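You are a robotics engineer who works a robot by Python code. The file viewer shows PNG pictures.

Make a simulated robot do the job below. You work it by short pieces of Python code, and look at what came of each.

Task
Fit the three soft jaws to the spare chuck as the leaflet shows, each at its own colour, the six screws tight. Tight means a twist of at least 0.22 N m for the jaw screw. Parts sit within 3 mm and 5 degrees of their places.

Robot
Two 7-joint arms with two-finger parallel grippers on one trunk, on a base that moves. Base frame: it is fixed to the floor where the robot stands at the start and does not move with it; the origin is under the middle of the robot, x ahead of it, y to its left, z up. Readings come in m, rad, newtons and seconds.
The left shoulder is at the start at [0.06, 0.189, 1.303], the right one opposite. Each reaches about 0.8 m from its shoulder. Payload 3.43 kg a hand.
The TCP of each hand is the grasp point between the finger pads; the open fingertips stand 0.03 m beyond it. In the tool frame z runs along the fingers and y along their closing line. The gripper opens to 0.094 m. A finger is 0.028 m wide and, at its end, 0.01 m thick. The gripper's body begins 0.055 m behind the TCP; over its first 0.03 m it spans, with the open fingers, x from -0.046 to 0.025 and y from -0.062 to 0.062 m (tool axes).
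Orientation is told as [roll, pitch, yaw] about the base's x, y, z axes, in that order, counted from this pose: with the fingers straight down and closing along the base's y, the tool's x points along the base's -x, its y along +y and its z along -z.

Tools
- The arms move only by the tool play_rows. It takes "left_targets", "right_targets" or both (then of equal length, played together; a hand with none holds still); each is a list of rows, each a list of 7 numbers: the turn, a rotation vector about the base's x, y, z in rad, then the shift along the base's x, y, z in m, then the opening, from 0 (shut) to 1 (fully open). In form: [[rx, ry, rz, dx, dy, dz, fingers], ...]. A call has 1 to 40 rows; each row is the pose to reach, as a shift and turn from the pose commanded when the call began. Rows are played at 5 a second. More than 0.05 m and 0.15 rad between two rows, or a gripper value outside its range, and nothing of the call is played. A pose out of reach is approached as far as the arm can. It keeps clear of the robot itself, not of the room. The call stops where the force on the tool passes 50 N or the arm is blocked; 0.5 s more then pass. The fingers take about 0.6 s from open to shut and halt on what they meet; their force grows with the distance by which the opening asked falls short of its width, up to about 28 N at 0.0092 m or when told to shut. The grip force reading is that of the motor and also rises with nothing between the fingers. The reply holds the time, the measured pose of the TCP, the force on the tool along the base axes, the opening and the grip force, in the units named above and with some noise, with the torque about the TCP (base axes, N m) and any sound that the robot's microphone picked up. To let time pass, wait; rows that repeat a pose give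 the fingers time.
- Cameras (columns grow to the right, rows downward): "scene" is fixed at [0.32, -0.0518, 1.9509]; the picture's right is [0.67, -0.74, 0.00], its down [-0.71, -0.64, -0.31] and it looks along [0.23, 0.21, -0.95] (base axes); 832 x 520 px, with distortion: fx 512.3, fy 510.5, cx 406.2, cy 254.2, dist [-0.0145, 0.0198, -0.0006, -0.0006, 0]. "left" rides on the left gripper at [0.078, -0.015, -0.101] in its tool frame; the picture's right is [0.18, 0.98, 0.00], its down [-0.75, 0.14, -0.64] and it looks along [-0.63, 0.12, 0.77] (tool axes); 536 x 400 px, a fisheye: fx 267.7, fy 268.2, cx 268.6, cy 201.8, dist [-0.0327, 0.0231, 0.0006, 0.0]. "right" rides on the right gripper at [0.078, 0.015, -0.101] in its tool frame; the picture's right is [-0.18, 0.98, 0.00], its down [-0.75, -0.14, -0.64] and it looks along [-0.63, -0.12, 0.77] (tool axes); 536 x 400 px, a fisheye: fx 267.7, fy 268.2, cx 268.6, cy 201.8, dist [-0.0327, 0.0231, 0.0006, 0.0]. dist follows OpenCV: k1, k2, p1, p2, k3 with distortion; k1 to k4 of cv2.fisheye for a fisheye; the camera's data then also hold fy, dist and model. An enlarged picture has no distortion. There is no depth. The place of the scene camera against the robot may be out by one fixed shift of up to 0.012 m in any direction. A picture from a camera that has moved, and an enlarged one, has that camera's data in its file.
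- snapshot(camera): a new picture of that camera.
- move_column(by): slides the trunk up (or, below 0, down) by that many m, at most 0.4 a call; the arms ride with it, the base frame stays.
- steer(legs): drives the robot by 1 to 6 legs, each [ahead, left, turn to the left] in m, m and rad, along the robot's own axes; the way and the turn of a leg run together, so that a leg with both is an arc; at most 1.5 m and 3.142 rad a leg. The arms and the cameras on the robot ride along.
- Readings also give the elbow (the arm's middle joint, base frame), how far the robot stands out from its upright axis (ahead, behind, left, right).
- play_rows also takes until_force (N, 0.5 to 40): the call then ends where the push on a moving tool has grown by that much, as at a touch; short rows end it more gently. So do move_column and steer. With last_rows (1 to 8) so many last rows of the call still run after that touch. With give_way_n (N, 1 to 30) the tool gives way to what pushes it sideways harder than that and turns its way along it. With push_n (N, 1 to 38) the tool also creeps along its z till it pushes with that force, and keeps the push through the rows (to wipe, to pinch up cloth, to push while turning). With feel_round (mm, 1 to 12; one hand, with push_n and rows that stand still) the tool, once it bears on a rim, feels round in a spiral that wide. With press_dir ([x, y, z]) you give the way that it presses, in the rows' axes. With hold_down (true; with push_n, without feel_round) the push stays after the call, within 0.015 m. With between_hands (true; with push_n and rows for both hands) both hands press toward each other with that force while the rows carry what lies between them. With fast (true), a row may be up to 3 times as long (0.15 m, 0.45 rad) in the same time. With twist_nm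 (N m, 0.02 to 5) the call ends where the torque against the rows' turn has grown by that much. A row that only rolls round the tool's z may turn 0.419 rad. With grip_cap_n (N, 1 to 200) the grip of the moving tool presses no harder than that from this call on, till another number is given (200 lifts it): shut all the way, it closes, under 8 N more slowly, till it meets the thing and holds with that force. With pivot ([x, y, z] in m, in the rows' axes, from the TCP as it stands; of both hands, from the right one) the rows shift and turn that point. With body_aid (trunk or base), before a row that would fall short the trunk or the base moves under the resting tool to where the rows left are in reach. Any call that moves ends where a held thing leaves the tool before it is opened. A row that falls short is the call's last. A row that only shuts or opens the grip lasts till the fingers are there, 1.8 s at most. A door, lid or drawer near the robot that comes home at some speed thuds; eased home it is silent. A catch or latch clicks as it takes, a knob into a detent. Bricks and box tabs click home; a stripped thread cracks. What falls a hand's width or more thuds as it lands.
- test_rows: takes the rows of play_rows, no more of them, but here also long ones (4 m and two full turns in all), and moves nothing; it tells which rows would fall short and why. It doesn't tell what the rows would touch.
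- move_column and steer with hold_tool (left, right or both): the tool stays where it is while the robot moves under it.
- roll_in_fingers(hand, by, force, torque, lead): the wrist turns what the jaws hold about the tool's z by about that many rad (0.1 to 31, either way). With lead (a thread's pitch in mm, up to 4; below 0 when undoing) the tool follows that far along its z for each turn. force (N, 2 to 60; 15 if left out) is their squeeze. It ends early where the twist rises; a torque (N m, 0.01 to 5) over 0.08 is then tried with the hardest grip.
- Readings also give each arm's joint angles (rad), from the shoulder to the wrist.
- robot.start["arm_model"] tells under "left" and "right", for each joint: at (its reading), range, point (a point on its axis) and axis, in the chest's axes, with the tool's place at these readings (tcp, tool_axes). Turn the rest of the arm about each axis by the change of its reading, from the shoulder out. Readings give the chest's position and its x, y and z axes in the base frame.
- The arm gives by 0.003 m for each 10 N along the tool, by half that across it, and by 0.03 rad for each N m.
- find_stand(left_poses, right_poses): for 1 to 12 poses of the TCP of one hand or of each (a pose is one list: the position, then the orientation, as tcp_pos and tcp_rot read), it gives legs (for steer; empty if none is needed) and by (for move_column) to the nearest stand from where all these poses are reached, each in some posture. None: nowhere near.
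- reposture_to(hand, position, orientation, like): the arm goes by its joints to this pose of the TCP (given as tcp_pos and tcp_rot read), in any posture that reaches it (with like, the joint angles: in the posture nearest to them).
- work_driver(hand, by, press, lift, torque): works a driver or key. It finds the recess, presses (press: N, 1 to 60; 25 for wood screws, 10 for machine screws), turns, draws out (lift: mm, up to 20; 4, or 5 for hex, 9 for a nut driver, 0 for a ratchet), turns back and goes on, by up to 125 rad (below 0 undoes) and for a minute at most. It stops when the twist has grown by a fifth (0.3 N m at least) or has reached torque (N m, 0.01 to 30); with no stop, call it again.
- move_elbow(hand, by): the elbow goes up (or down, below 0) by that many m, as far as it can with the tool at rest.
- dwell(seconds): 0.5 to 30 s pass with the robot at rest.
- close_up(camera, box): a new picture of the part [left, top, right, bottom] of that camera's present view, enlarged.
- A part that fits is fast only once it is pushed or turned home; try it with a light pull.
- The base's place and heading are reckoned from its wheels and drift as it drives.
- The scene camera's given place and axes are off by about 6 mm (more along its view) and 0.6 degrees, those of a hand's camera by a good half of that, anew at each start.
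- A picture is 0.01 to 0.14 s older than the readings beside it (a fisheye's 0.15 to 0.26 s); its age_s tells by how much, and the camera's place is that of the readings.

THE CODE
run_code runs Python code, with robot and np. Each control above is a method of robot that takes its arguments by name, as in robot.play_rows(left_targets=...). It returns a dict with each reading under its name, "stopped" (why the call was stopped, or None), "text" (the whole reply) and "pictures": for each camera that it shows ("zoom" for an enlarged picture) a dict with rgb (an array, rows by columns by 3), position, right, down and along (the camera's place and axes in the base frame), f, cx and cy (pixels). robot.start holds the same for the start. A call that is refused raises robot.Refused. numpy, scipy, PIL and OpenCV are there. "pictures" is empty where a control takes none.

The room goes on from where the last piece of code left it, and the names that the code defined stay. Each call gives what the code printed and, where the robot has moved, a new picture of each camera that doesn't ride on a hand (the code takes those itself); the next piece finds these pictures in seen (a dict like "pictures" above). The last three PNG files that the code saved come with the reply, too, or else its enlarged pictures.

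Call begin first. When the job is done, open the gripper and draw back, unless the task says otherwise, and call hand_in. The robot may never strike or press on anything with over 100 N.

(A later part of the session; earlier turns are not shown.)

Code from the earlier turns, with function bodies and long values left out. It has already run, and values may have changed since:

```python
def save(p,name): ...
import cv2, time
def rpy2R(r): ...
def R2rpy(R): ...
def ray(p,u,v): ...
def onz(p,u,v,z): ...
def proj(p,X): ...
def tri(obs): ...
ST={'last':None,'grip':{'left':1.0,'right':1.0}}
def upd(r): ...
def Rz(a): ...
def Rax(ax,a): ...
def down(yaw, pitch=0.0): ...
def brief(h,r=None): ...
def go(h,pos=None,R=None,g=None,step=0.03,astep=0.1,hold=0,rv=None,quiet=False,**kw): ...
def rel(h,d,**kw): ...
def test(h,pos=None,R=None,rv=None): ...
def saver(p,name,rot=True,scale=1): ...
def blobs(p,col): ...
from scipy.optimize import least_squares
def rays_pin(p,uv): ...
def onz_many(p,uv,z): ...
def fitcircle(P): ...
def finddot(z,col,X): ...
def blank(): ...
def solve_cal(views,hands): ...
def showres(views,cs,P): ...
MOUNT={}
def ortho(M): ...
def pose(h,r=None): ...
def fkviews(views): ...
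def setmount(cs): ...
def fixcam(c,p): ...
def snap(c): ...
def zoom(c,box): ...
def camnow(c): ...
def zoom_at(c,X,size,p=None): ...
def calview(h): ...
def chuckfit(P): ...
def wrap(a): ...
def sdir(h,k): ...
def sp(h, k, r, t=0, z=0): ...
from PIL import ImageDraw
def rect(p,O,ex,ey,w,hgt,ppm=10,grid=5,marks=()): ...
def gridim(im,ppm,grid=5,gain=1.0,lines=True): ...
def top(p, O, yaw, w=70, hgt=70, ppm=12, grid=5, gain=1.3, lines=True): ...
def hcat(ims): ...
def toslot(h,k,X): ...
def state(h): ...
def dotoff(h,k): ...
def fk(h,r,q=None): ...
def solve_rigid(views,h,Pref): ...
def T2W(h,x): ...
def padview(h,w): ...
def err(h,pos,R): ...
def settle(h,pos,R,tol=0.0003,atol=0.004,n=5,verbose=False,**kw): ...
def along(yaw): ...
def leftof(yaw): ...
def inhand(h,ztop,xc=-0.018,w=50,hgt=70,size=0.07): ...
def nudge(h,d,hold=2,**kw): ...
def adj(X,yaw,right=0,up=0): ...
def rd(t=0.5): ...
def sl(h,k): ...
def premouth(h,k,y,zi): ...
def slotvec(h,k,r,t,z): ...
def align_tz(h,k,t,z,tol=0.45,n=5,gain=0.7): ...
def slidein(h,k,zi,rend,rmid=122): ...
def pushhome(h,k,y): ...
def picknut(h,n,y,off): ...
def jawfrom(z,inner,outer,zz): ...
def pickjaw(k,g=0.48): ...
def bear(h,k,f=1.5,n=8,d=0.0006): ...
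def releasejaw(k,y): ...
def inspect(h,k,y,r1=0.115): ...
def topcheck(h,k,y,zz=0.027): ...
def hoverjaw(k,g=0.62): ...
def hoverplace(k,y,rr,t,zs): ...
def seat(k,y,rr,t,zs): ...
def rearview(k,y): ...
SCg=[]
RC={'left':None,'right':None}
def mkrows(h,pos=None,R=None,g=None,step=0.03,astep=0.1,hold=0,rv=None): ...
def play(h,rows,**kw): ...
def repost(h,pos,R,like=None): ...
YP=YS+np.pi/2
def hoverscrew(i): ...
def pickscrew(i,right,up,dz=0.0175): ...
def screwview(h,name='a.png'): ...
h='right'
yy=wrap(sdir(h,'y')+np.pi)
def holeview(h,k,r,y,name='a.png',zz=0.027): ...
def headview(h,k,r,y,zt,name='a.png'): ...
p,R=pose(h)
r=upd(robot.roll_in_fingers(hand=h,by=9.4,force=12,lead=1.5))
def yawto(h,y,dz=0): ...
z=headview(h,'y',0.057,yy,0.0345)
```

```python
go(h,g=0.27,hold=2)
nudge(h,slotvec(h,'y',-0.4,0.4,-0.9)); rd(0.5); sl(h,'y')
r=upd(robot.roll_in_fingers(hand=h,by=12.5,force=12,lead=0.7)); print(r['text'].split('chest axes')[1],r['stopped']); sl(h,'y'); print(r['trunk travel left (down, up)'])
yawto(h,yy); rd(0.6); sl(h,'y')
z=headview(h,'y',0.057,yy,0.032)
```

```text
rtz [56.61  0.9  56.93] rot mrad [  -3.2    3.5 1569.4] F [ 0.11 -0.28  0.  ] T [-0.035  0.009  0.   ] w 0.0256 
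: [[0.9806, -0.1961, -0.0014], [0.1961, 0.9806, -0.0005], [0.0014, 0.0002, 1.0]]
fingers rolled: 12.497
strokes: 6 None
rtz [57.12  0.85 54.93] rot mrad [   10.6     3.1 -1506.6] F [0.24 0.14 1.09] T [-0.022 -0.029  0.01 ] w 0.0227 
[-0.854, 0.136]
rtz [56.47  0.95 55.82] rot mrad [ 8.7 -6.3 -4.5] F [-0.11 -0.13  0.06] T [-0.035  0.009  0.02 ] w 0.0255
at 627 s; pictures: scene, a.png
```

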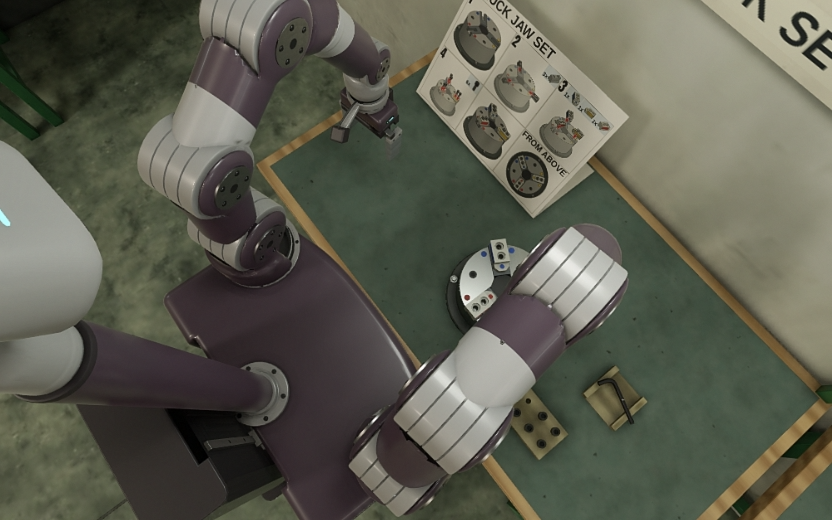

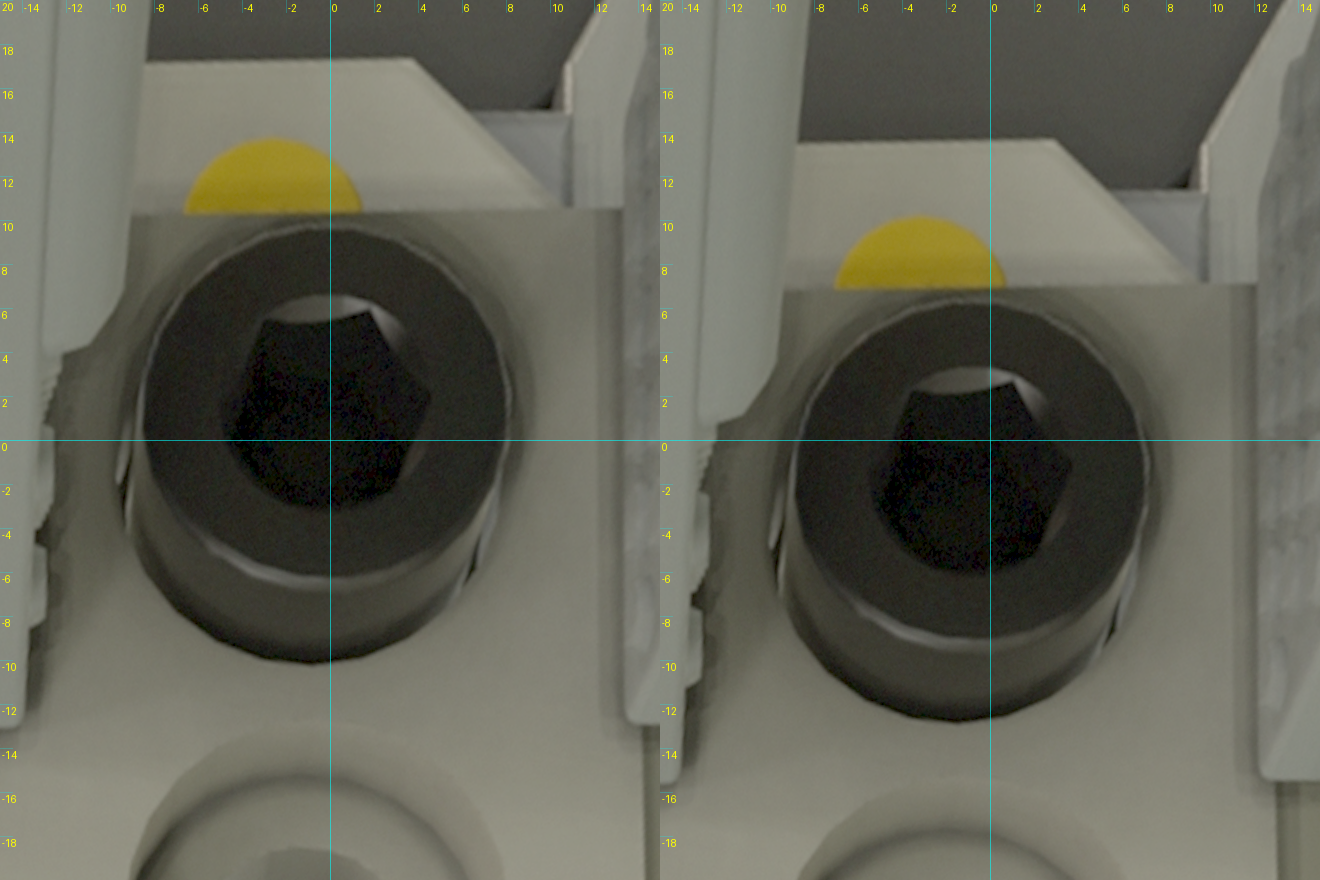

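```python
rel(h,[0,0,0.02],step=0.005)
def topcheck(h,k,y,zz=0.027,rc=0.077):
    c,_=MOUNT[h]
    Rd=down(y); pos=sp(h,k,rc,0,0.185)-Rd@c
    go(h,pos,Rd,hold=2); rd(0.6)
    z2=zoom_at(h,sp(h,k,0.067,0,0.02),0.06)
    hcat([top(z2,sp(h,k,0.067,0,q),sdir(h,k)+np.pi,40,60,14,gain=1.8,lines=False) for q in (zz,0.003)]).save('b.png')
    print('camera at',toslot(h,k,z2['position']))
    return z2
z2=topcheck(h,'y',yy)
```

```text
camera at [ 78.6689   0.3544 183.7646]
at 630 s; pictures: scene, b.png
```

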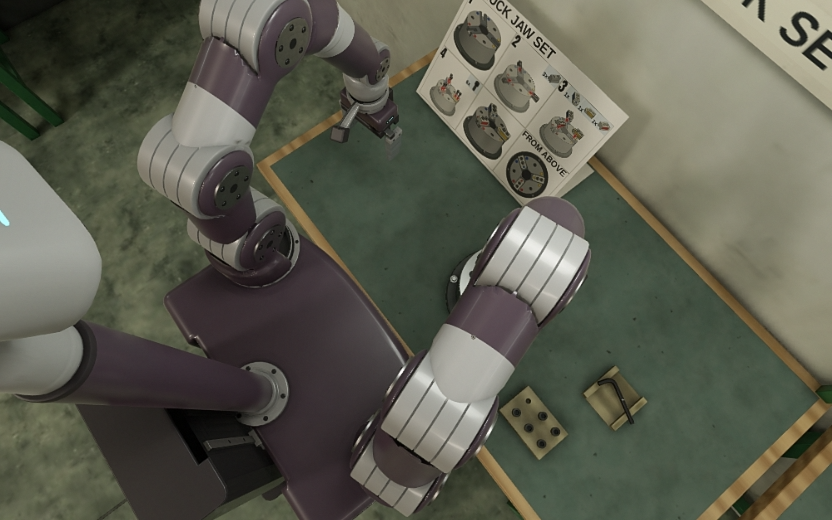

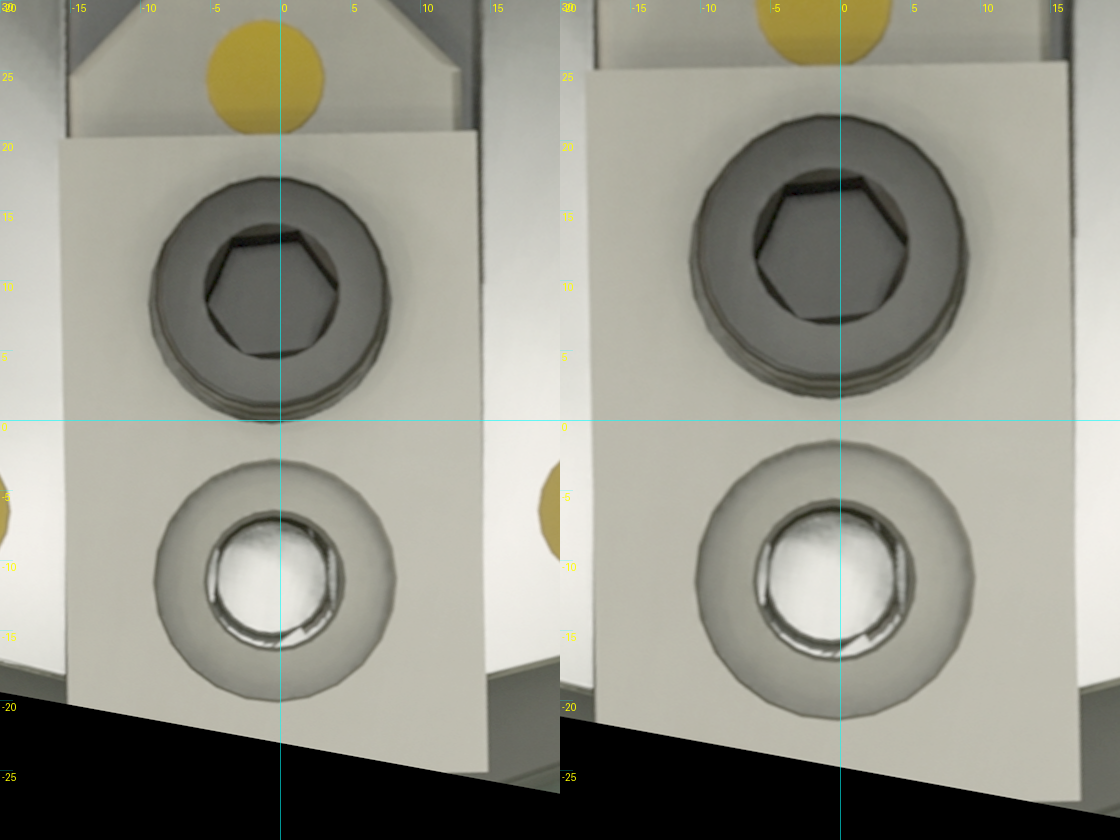

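```python
ZH=0.9165
for X in SCg: X[2]=ZH
def findhead(z,X,yaw,name='a.png'):
    ppm=14; ey=along(yaw); ex=-leftof(yaw)
    im=rect(z,X,ex,ey,40,40,ppm); g=cv2.GaussianBlur(im.astype(np.float32).mean(2),(0,0),2)
    W=im.shape[0]; c=np.array([0.,0.])
    def samp(P): return cv2.remap(g,(W/2+P[...,0]*ppm).astype(np.float32),(W/2-P[...,1]*ppm).astype(np.float32),cv2.INTER_LINEAR)
    th=np.radians(np.arange(5,176,3)); U=np.c_[np.cos(th),np.sin(th)]
    best=None
    for a in np.arange(-5,5.1,0.25):
        for b in np.arange(-5,5.1,0.25):
            s=np.minimum(np.log(samp((np.array([a,b])+U*8.7)[None])+5)-np.log(samp((np.array([a,b])+U*7.2)[None])+5),0.5).mean()
            if best is None or s>best[0]: best=(s,a,b)
    c=np.array(best[1:]); rs=np.arange(6.8,9.3,0.05)
    V=samp(c+U[:,None,:]*rs[None,:,None]); k=np.argmax(np.gradient(V,axis=1),1); P=c+U*rs[k][:,None]
    s=least_squares(lambda x:np.linalg.norm(P-x[:2],axis=1)-x[2],[*c,8],loss='soft_l1',f_scale=0.1)
    s2=least_squares(lambda x:np.linalg.norm(P-x[:2],axis=1)-8.0,[*c],loss='soft_l1',f_scale=0.1)
    I=gridim(im,ppm,gain=1.8,lines=False); d=ImageDraw.Draw(I); a,b=s2.x
    d.ellipse([W/2+(a-8)*ppm,W/2-(b+8)*ppm,W/2+(a+8)*ppm,W/2-(b-8)*ppm],outline='red'); I.save(name)
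    print('head at',np.round(s2.x,2),'free fit',np.round(s.x,2),'score',round(best[0],2)); return s2.x
def hoverscrew(i):
    X=SCg[i]; h='right'
    go(h,[0.56,-0.2,1.09],down(YP))
    go(h,X+[0,0,0.10],down(YP),g=0.27)
    go(h,X+[0,0,0.06],down(YP),step=0.02,hold=2)
    go(h,X+[0,0,0.037],down(YP),step=0.008,hold=2); rd(0.6)
    z=zoom_at(h,X,0.05); p,R=pose(h); print('tcp rel',np.round((p-X)@np.array([-leftof(YP),along(YP),[0,0,1]]).T*1000,2),ST['last']['right_joint angles'],ST['last']['trunk travel left (down, up)'])
    return findhead(z,X,YP)
go(h,sp(h,'y',0.0,0,0.13),down(yy))
q=list(ST['last']['right_joint angles']); q[4]=0
repost(h,sp(h,'y',0.05,0,0.13),down(yy),q); rd()
o=hoverscrew(4)
```

```text
repost [-0.183, 0.297, 0.517, 1.751, 0.0, 0.579, -1.927] None
tcp rel [ 0.68 -1.94 36.85] [0.476, 0.476, 0.852, 1.799, -0.045, 0.012, -2.019] [-0.854, 0.136]
head at [0.57 3.58] free fit [0.57 3.13 8.37] score 0.5
at 638 s; pictures: scene, a.png
```

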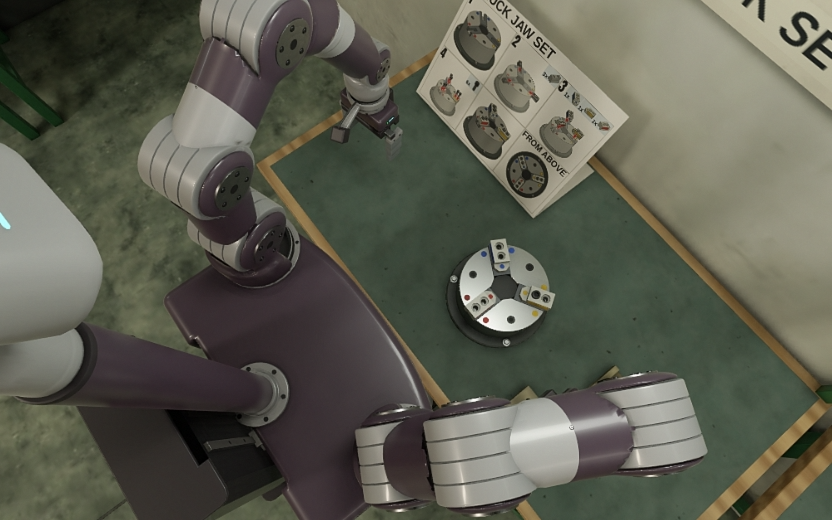

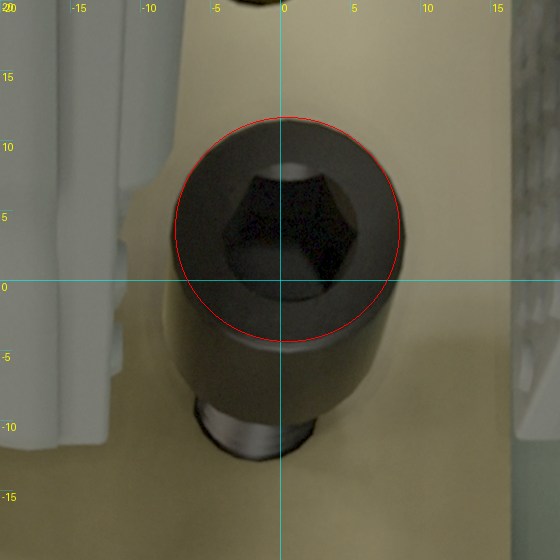

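```python
X=SCg[4]; za=zoom_at(h,X,0.12); brief(h); print(pose(h)[0],ST['last']['chest position'])
go(h,X+along(YP)*0.07+[0,0,0.045],down(YP),hold=2); rd(0.6); brief(h); print(pose(h)[0],ST['last']['right_joint angles'],ST['last']['trunk travel left (down, up)'])
zb=zoom_at(h,X,0.12)
Y=X+[0,0,0.004]
hcat([top(za,Y,YP,70,110,8,gain=1.8),top(zb,Y,YP,70,110,8,gain=1.8)]).save('a.png'); print(za['position']-Y,zb['position']-Y)
print(findhead(za,Y,YP,'b.png'),findhead(zb,Y,YP,'b.png'))
```

```text
right pos [ 0.4975 -0.2673  0.951 ] rot [0.002 0.003 1.392] F [-0.4, -1.3, 0.2] [-0.22, -0.15, -0.18] T [-0.03, 0.03, 0.03] w 0.0255 gf 0.2 stop None
[ 0.4956 -0.2677  0.9534] [0.2623, 0.1018, 1.2813]
right pos [ 0.511  -0.1969  0.9601] rot [0.002 0.003 1.392] F [-0.1, -0.1, 0.5] [-0.01, 0.0, -0.09] T [0.01, 0.01, 0.02] w 0.0255 gf 0.1 stop None
[ 0.5082 -0.1982  0.9604] [0.223, 0.403, 0.902, 1.876, 0.047, -0.04, -1.859] [-0.854, 0.136]
[-0.0301 -0.0787  0.1385] [-0.0173 -0.0091  0.1456]
head at [0.18 0.66] free fit [0.18 0.59 8.06] score 0.5
head at [0.57 0.26] free fit [0.56 0.05 8.17] score 0.49
[0.1806 0.6596] [0.572  0.2611]
at 640 s; pictures: scene, a.png, b.png
```

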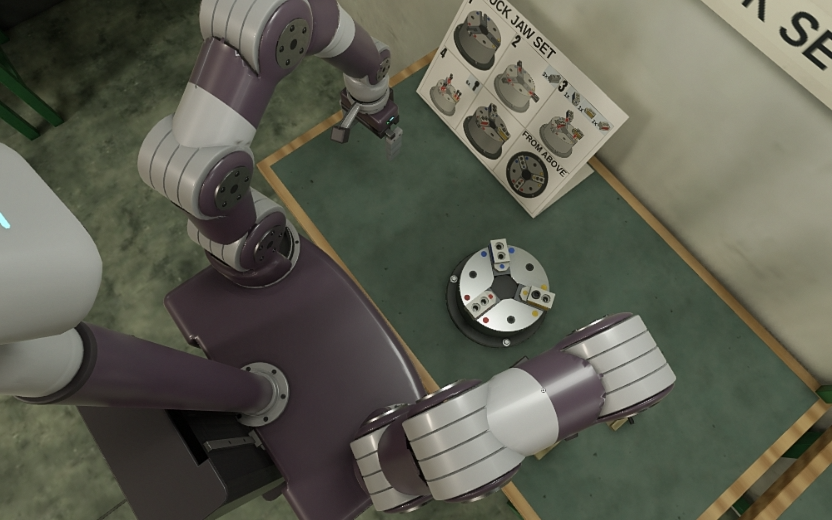

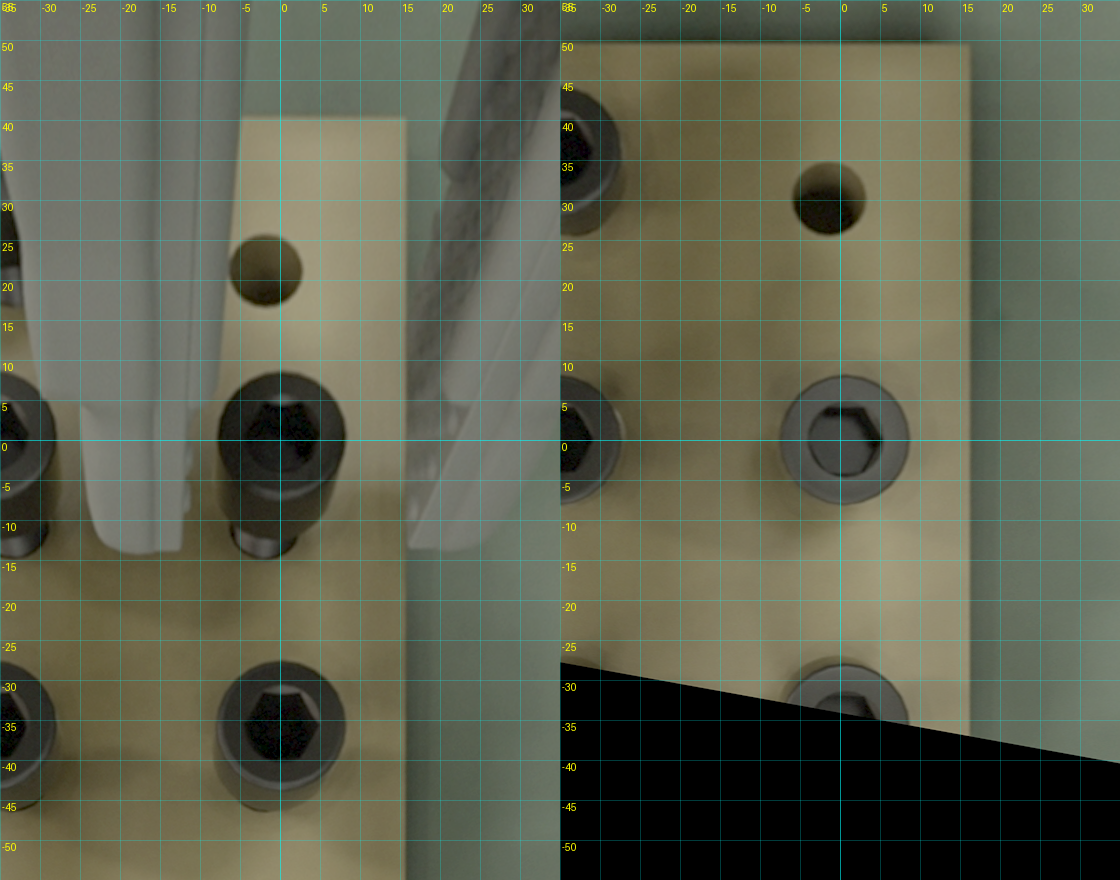

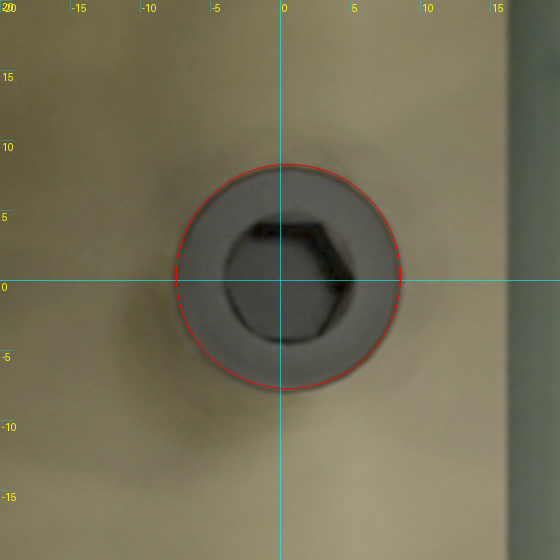

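```python
ZH=0.9213
for X in SCg: X[2]=ZH
def trunkchk():
    r=ST['last']; return round((r['chest position'][2]-(1.3035-(r['trunk travel left (down, up)'][1]-0.115)))*1000,1)
X=SCg[4]
go(h,X+[0,0,0.040],down(YP),hold=2); rd(0.6); print(trunkchk())
o=findhead(zoom_at(h,X,0.05),X,YP,'b.png')
zs=pickscrew(4,o[0],o[1],dz=0.0212); print(trunkchk())
```

```text
-0.6
head at [ 0.26 -0.1 ] free fit [ 0.26 -0.19  8.07] score 0.5
[ 1.22 -0.29  0.18]
right pos [ 0.4958 -0.2643  0.9408] rot [0.004 0.003 1.392] F [-0.3, -0.2, 0.1] [-0.19, -0.25, 0.13] T [0.0, -0.01, -0.01] w 0.0155 gf 27.7 stop None
right pos [ 0.4975 -0.2647  0.9706] rot [0.004 0.003 1.392] F [-0.5, -0.4, -0.7] [0.22, -0.58, -0.36] T [-0.03, 0.02, 0.02] w 0.0155 gf 28.3 stop None
-1.7
at 654 s; pictures: scene, b.png, a.png
```

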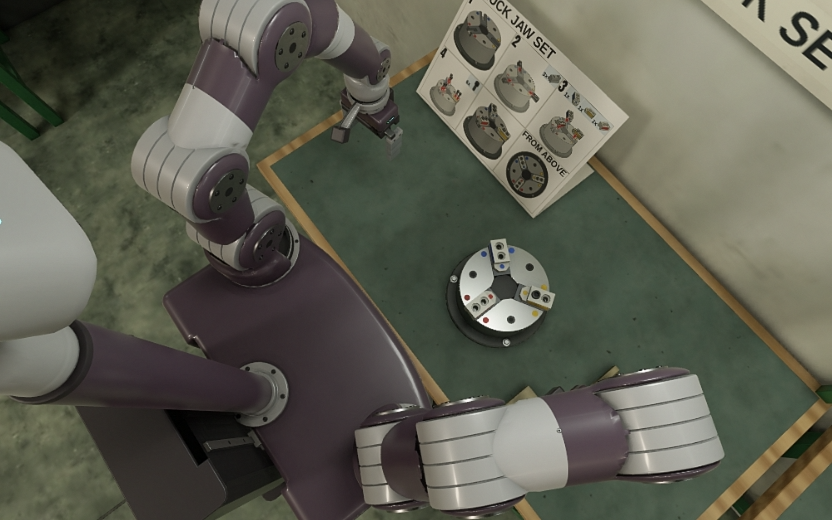

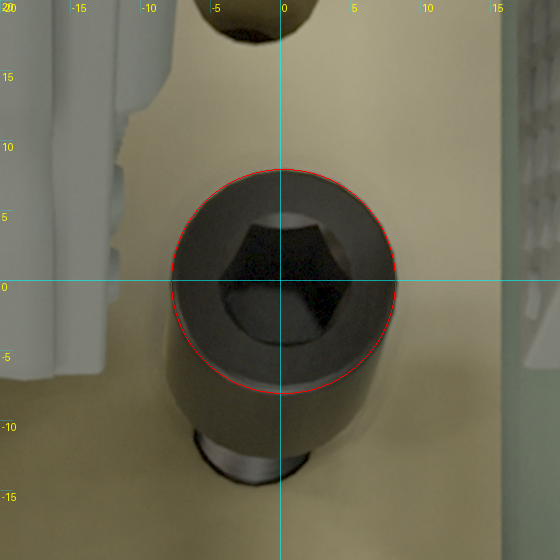

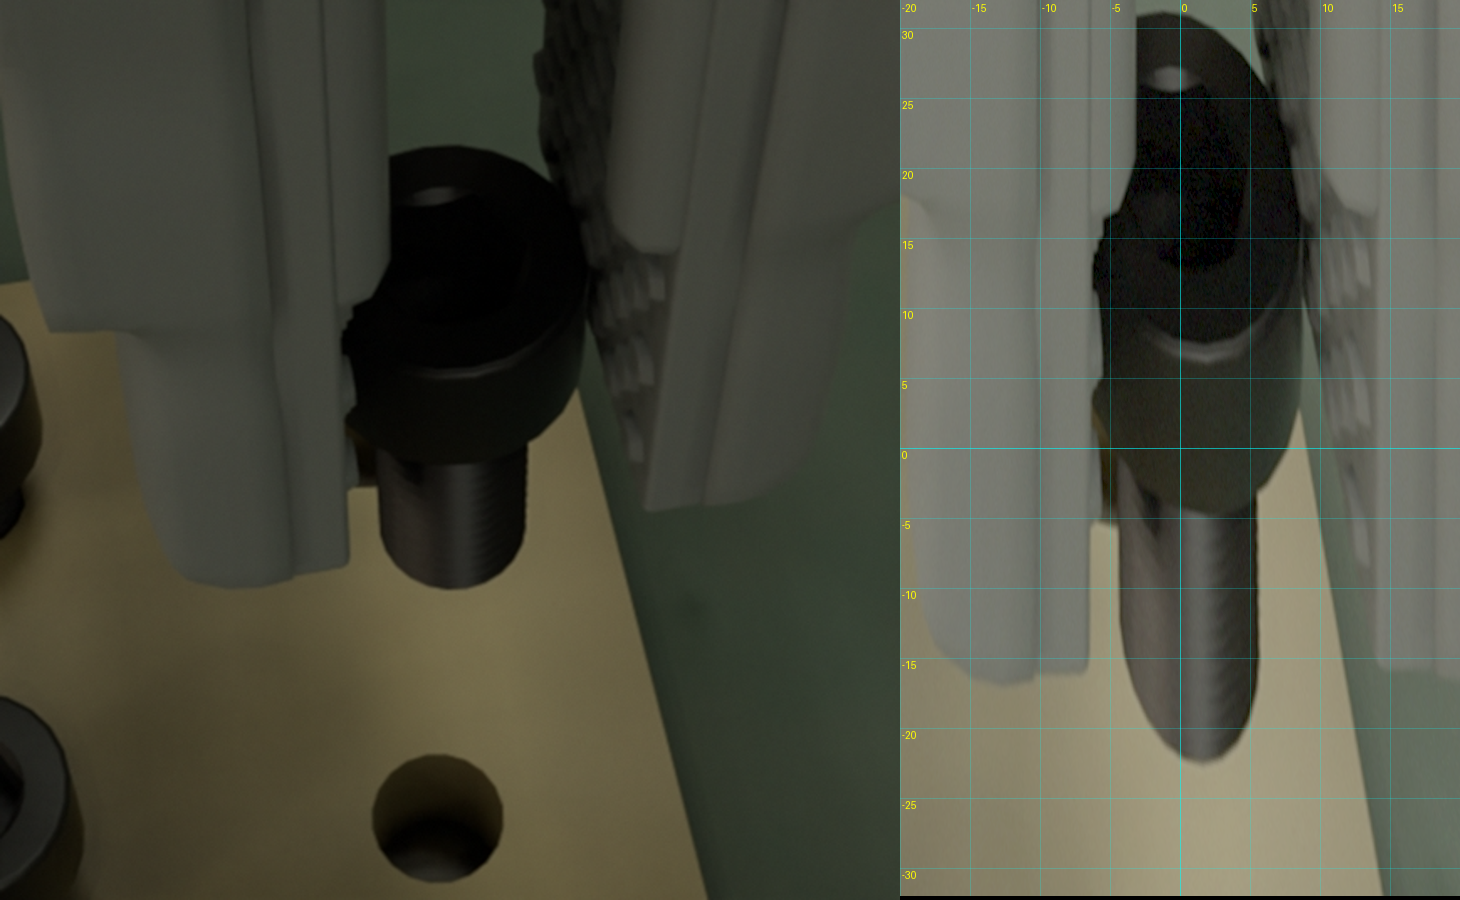

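```python
def tohole(k,y,r,t,zt=0.079):
    h='right'
    rel(h,[0.02,0,0.10])
    go(h,sp(h,k,r,t,0.125),down(y),hold=1)
    go(h,sp(h,k,r,t,0.092),down(y),step=0.008,hold=2); rd(0.5); sl(h,k)
    go(h,sp(h,k,r,t,zt),down(y),step=0.002,hold=2,until_force=3); rd(0.6); sl(h,k); print(trunkchk(),ST['last']['right_joint angles'])
tohole('y',yy,0.0785,0.0009)
z=holeview(h,'y',0.078,yy)
```

```text
rtz [78.03  2.19 91.93] rot mrad [-0.   1.6  1.3] F [-0.07 -0.   -0.41] T [0.009 0.003 0.02 ] w 0.0155 
rtz [78.85  0.34 79.76] rot mrad [1.8 2.4 1.3] F [ 0.42  0.1  -0.11] T [-0.022  0.003 -0.01 ] w 0.0155 
-1.0 [-0.117, 0.511, 0.449, 1.74, -0.003, 0.438, -1.99]
at 663 s; pictures: scene, a.png
```

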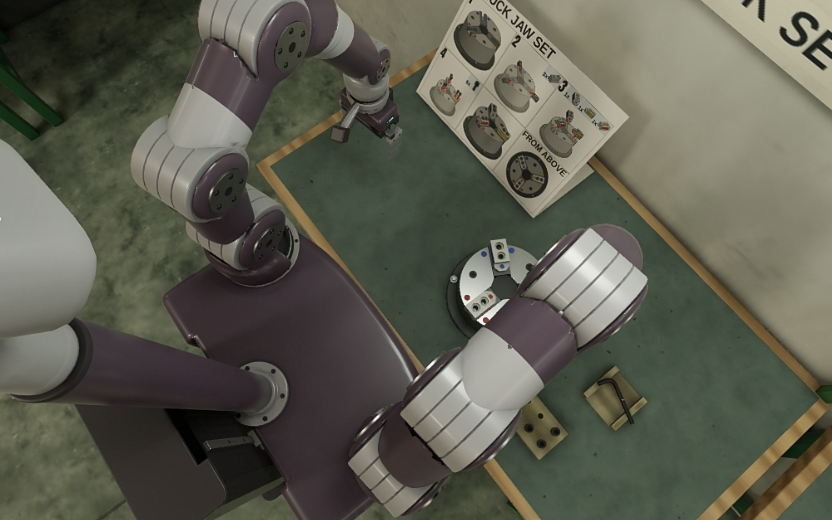

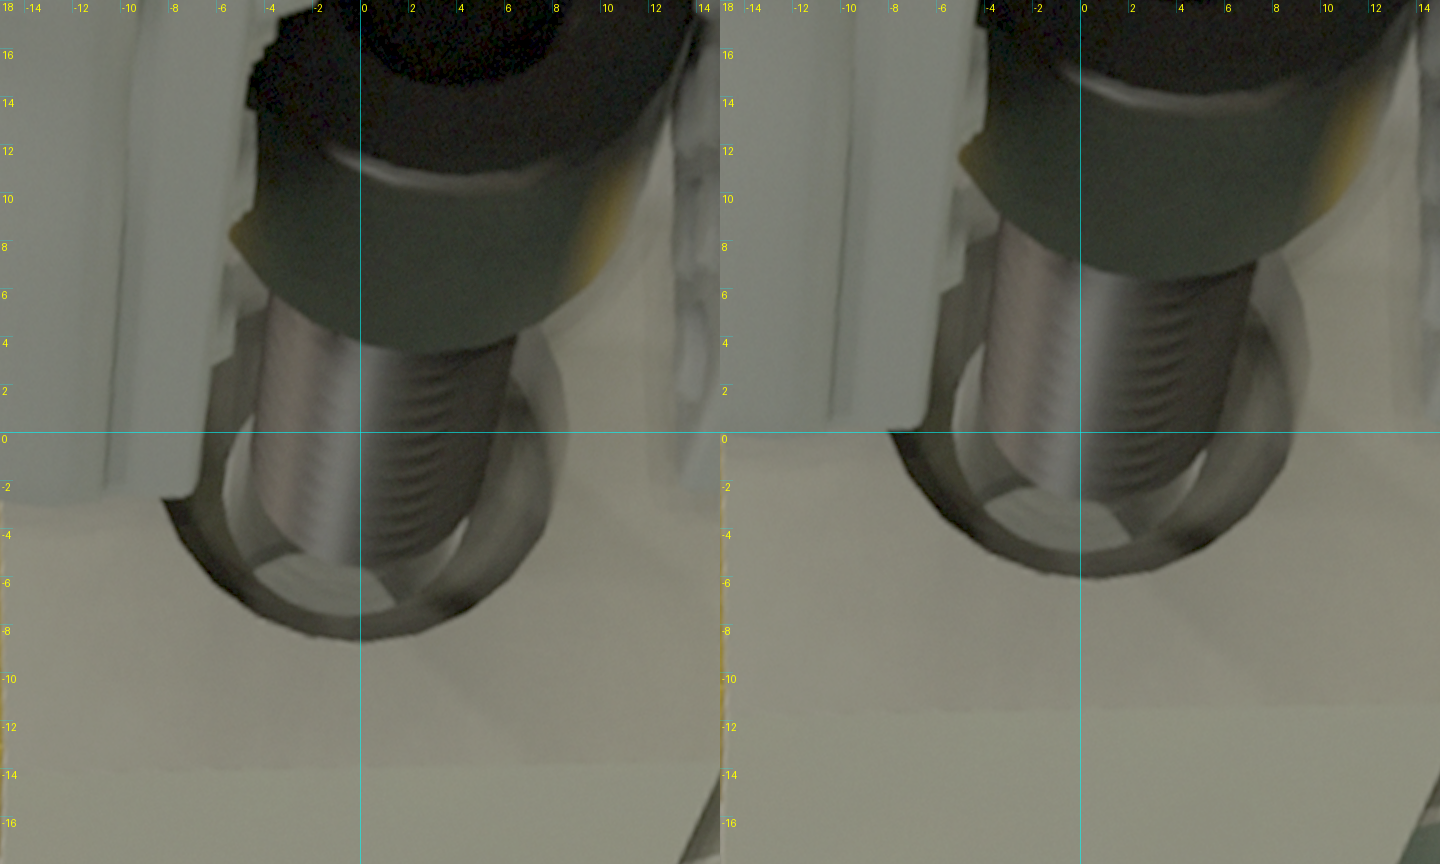

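```python
def lowerscrew(k,dr,dt,zend=56.5):
    h='right'; c=toslot(h,k,pose(h)[0])
    nudge(h,slotvec(h,k,dr,dt,-1.0),hold=1)
    r=rel(h,[0,0,-0.007],step=0.0007,until_force=3); rd(0.5); sl(h,k)
    if r['stopped']: return False
    c=toslot(h,k,pose(h)[0])
    r=rel(h,[0,0,(zend-c[2])/1000],step=0.0007,until_force=3); rd(0.5); sl(h,k)
    return True
lowerscrew('y',-0.3,0.55)
z=holeview(h,'y',0.078,yy)
```

```text
rtz [78.39  1.34 71.08] rot mrad [0.  1.5 1.3] F [ 0.51 -0.38 -0.13] T [ 0.011 -0.06   0.01 ] w 0.0155 
STOPPED stopped in row 18 (right hand): the force on the tool changed by as much as was asked; the commanded pose now lies on the row's line, as far along as the tool got
rtz [79.    1.35 58.62] rot mrad [0.2 1.2 1.4] F [-0.7  -0.23  0.27] T [ 0.019 -0.025  0.01 ] w 0.0155
at 671 s; pictures: scene, a.png
```

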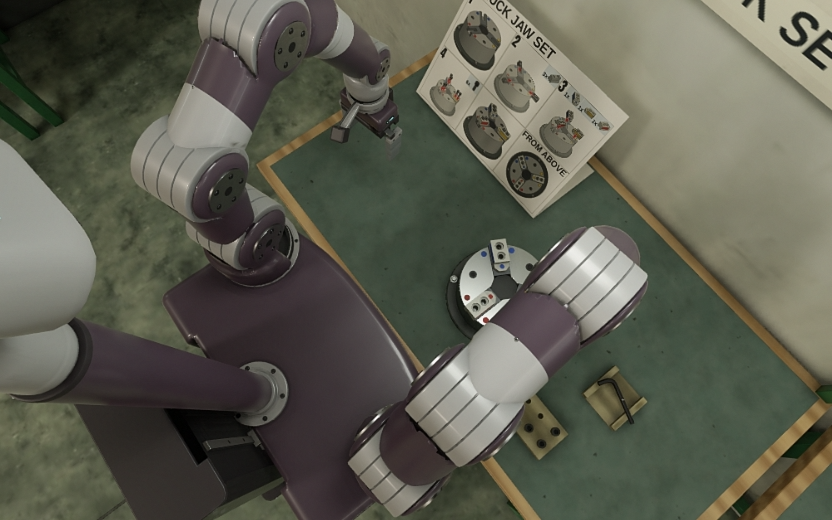

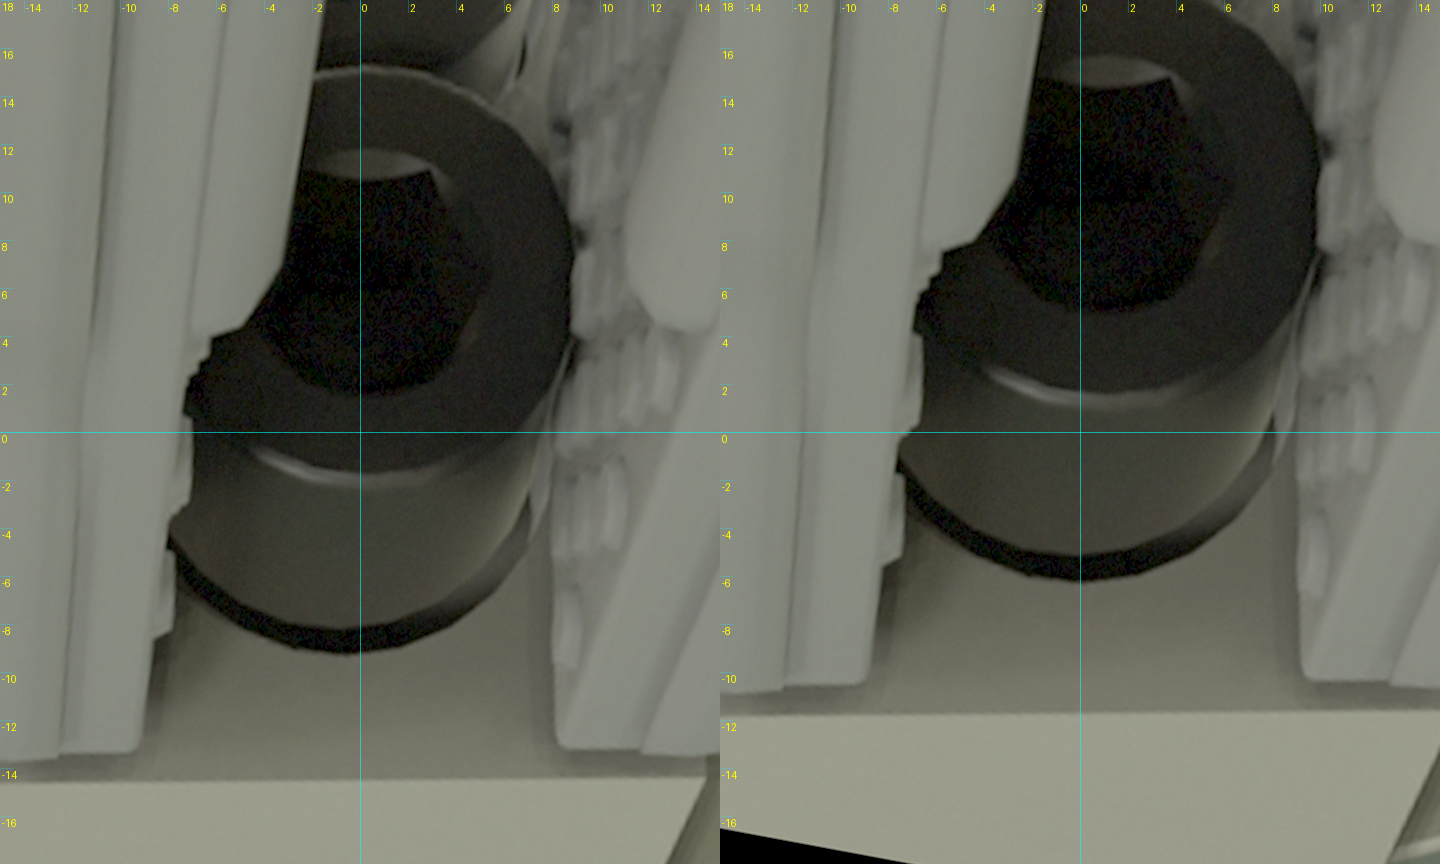

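```python
def startscrew(k,y,r,t,z,by,lead,zt):
    h='right'
    go(h,g=0.27,hold=3)
    go(h,sp(h,k,r/1000,t/1000,z/1000+0.003),down(y),step=0.002,hold=1)
    go(h,sp(h,k,r/1000,t/1000,z/1000),down(y),step=0.002,hold=2); rd(0.5); sl(h,k)
    for i in range(3):
        c=toslot(h,k,pose(h)[0]); e=np.array([r,t,z])-c
        if np.abs(e).max()<0.6: break
        nudge(h,slotvec(h,k,*(e*0.7))); rd(0.5); sl(h,k)
    print('trunk',trunkchk())
    headview(h,k,round(r)/1000,y,zt,'b.png')
def roll(k,y,r,by,lead,zt,**kw):
    h='right'; Rk=RC[h]
    q=upd(robot.roll_in_fingers(hand=h,by=by,force=12,lead=lead,**kw)); print(q['text'].split('chest axes')[1].split('\n',1)[1],q['stopped']); RC[h]=None; sl(h,k)
    yawto(h,y,dz=0.0015); rd(0.6); sl(h,k)
    headview(h,k,r/1000,y,zt)
startscrew('y',yy,77.5,1.0,62.3,9.4,0.6,0.0385)
```

```text
rtz [77.05  1.55 61.71] rot mrad [-1.8  0.7  2.4] F [ 0.28 -0.04 -0.24] T [ 0.006  0.013 -0.05 ] w 0.0256 
trunk -1.0
at 675 s; pictures: scene, b.png
```

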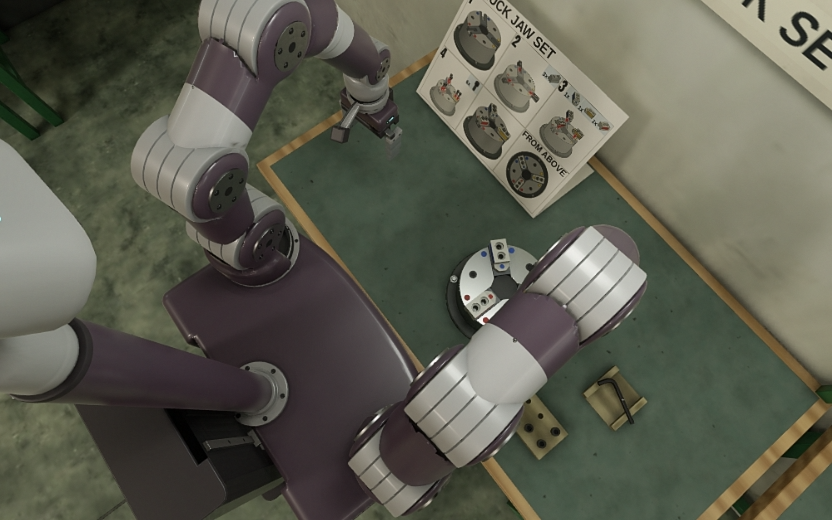

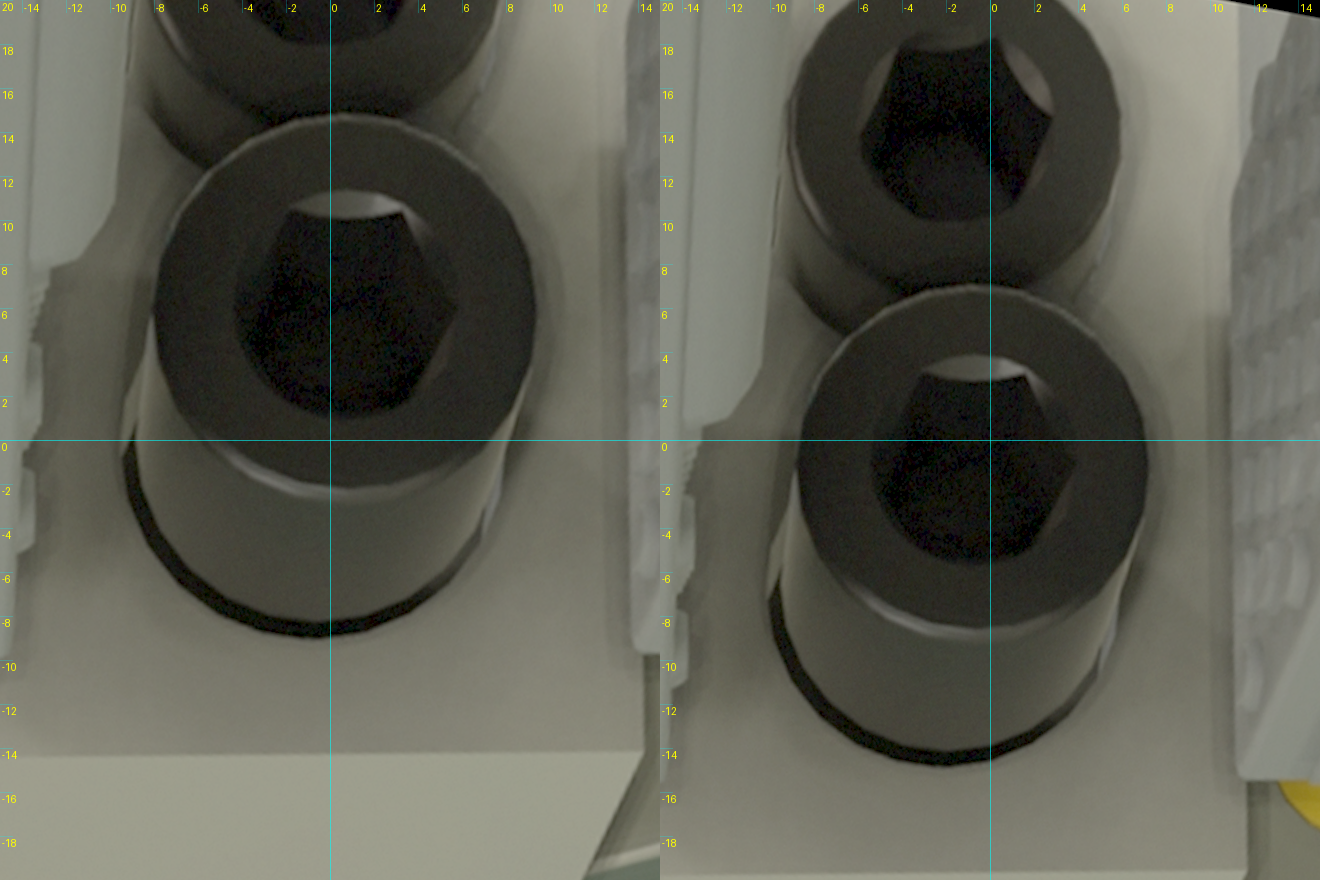

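```python
nudge(h,slotvec(h,'y',0,-0.3,0.5)); rd(0.5); sl(h,'y')
roll('y',yy,78,9.4,0.4,0.0365)
```

```text
rtz [77.04  1.6  61.73] rot mrad [-1.7  0.7  2.4] F [-0.33 -0.23 -0.34] T [-0.003 -0.022  0.02 ] w 0.0256 
fingers rolled: 9.407
strokes: 4 None
rtz [78.4   0.71 62.03] rot mrad [ 2.4  1.3 21.2] F [-0.02 -0.2  -0.15] T [ 0.003 -0.009  0.01 ] w 0.0257 
rtz [77.67  0.46 62.79] rot mrad [-1.5 -4.6  0.4] F [-0.2  -0.51 -0.04] T [0.009 0.003 0.03 ] w 0.0257
at 709 s; pictures: scene, a.png
```

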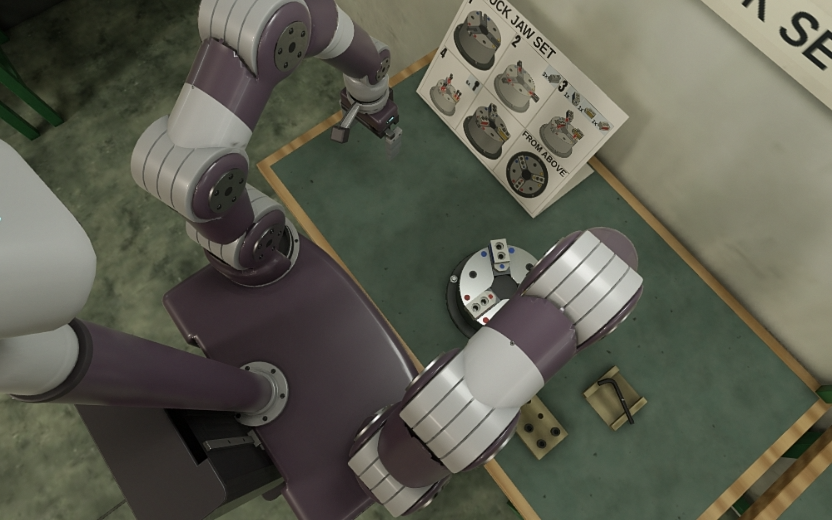

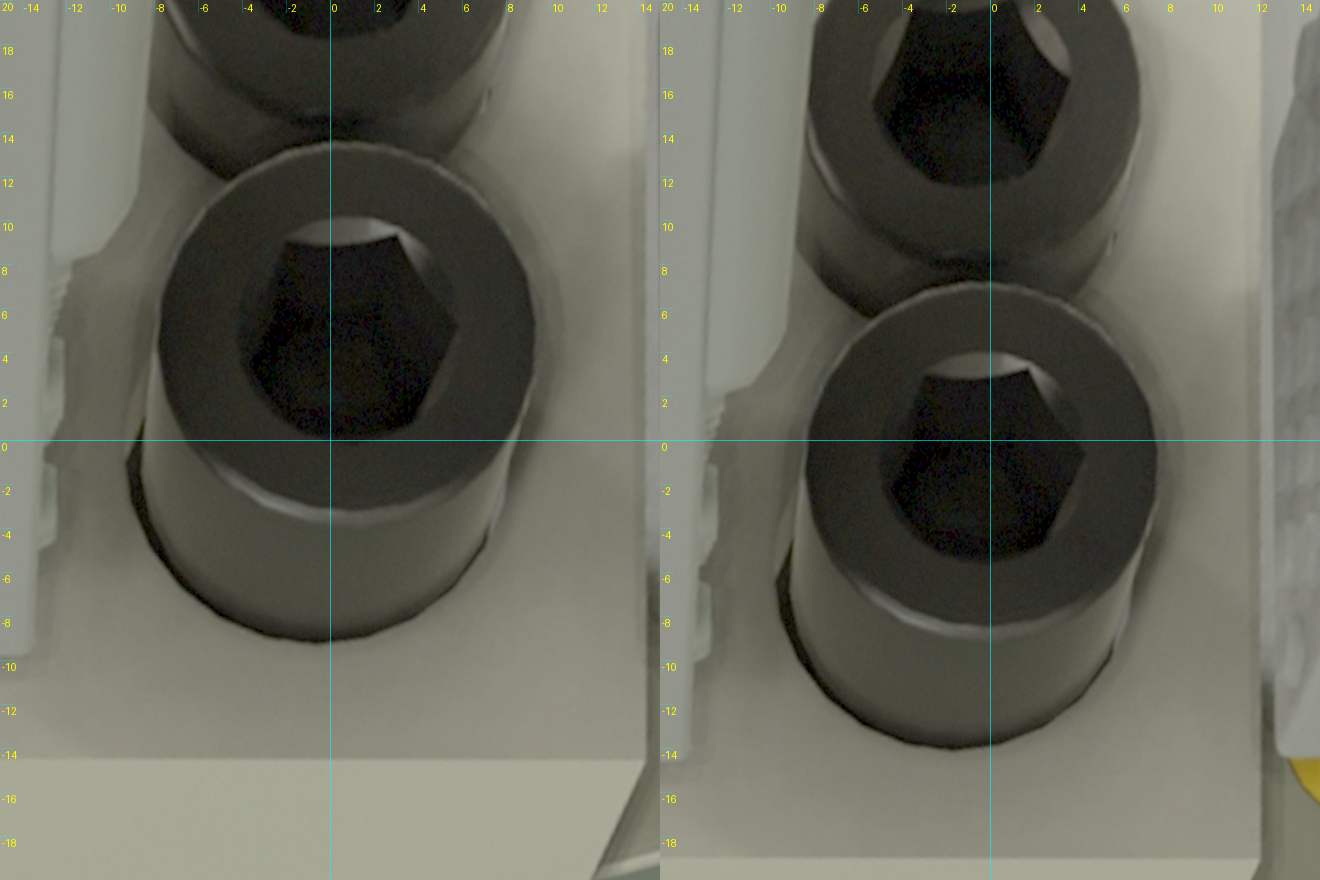

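```python
nudge(h,slotvec(h,'y',-0.5,0.4,-1.0)); rd(0.5); sl(h,'y')
roll('y',yy,78,6.3,0.3,0.0355)
```

```text
rtz [77.92 -0.08 62.56] rot mrad [ 0.3 -3.8  0.4] F [-0.35 -0.17 -0.07] T [-0.006 -0.013 -0.01 ] w 0.0257 
fingers rolled: 6.301
strokes: 3 None
rtz [78.22 -0.16 61.8 ] rot mrad [ -7.    0.3 -15.5] F [-0.09  0.16  0.04] T [ 0.007 -0.019 -0.03 ] w 0.0259 
rtz [77.94  0.69 62.83] rot mrad [-0.4 -2.3 -6. ] F [-0.24  0.47 -0.04] T [-0.035  0.009  0.03 ] w 0.0259
at 732 s; pictures: scene, a.png
```

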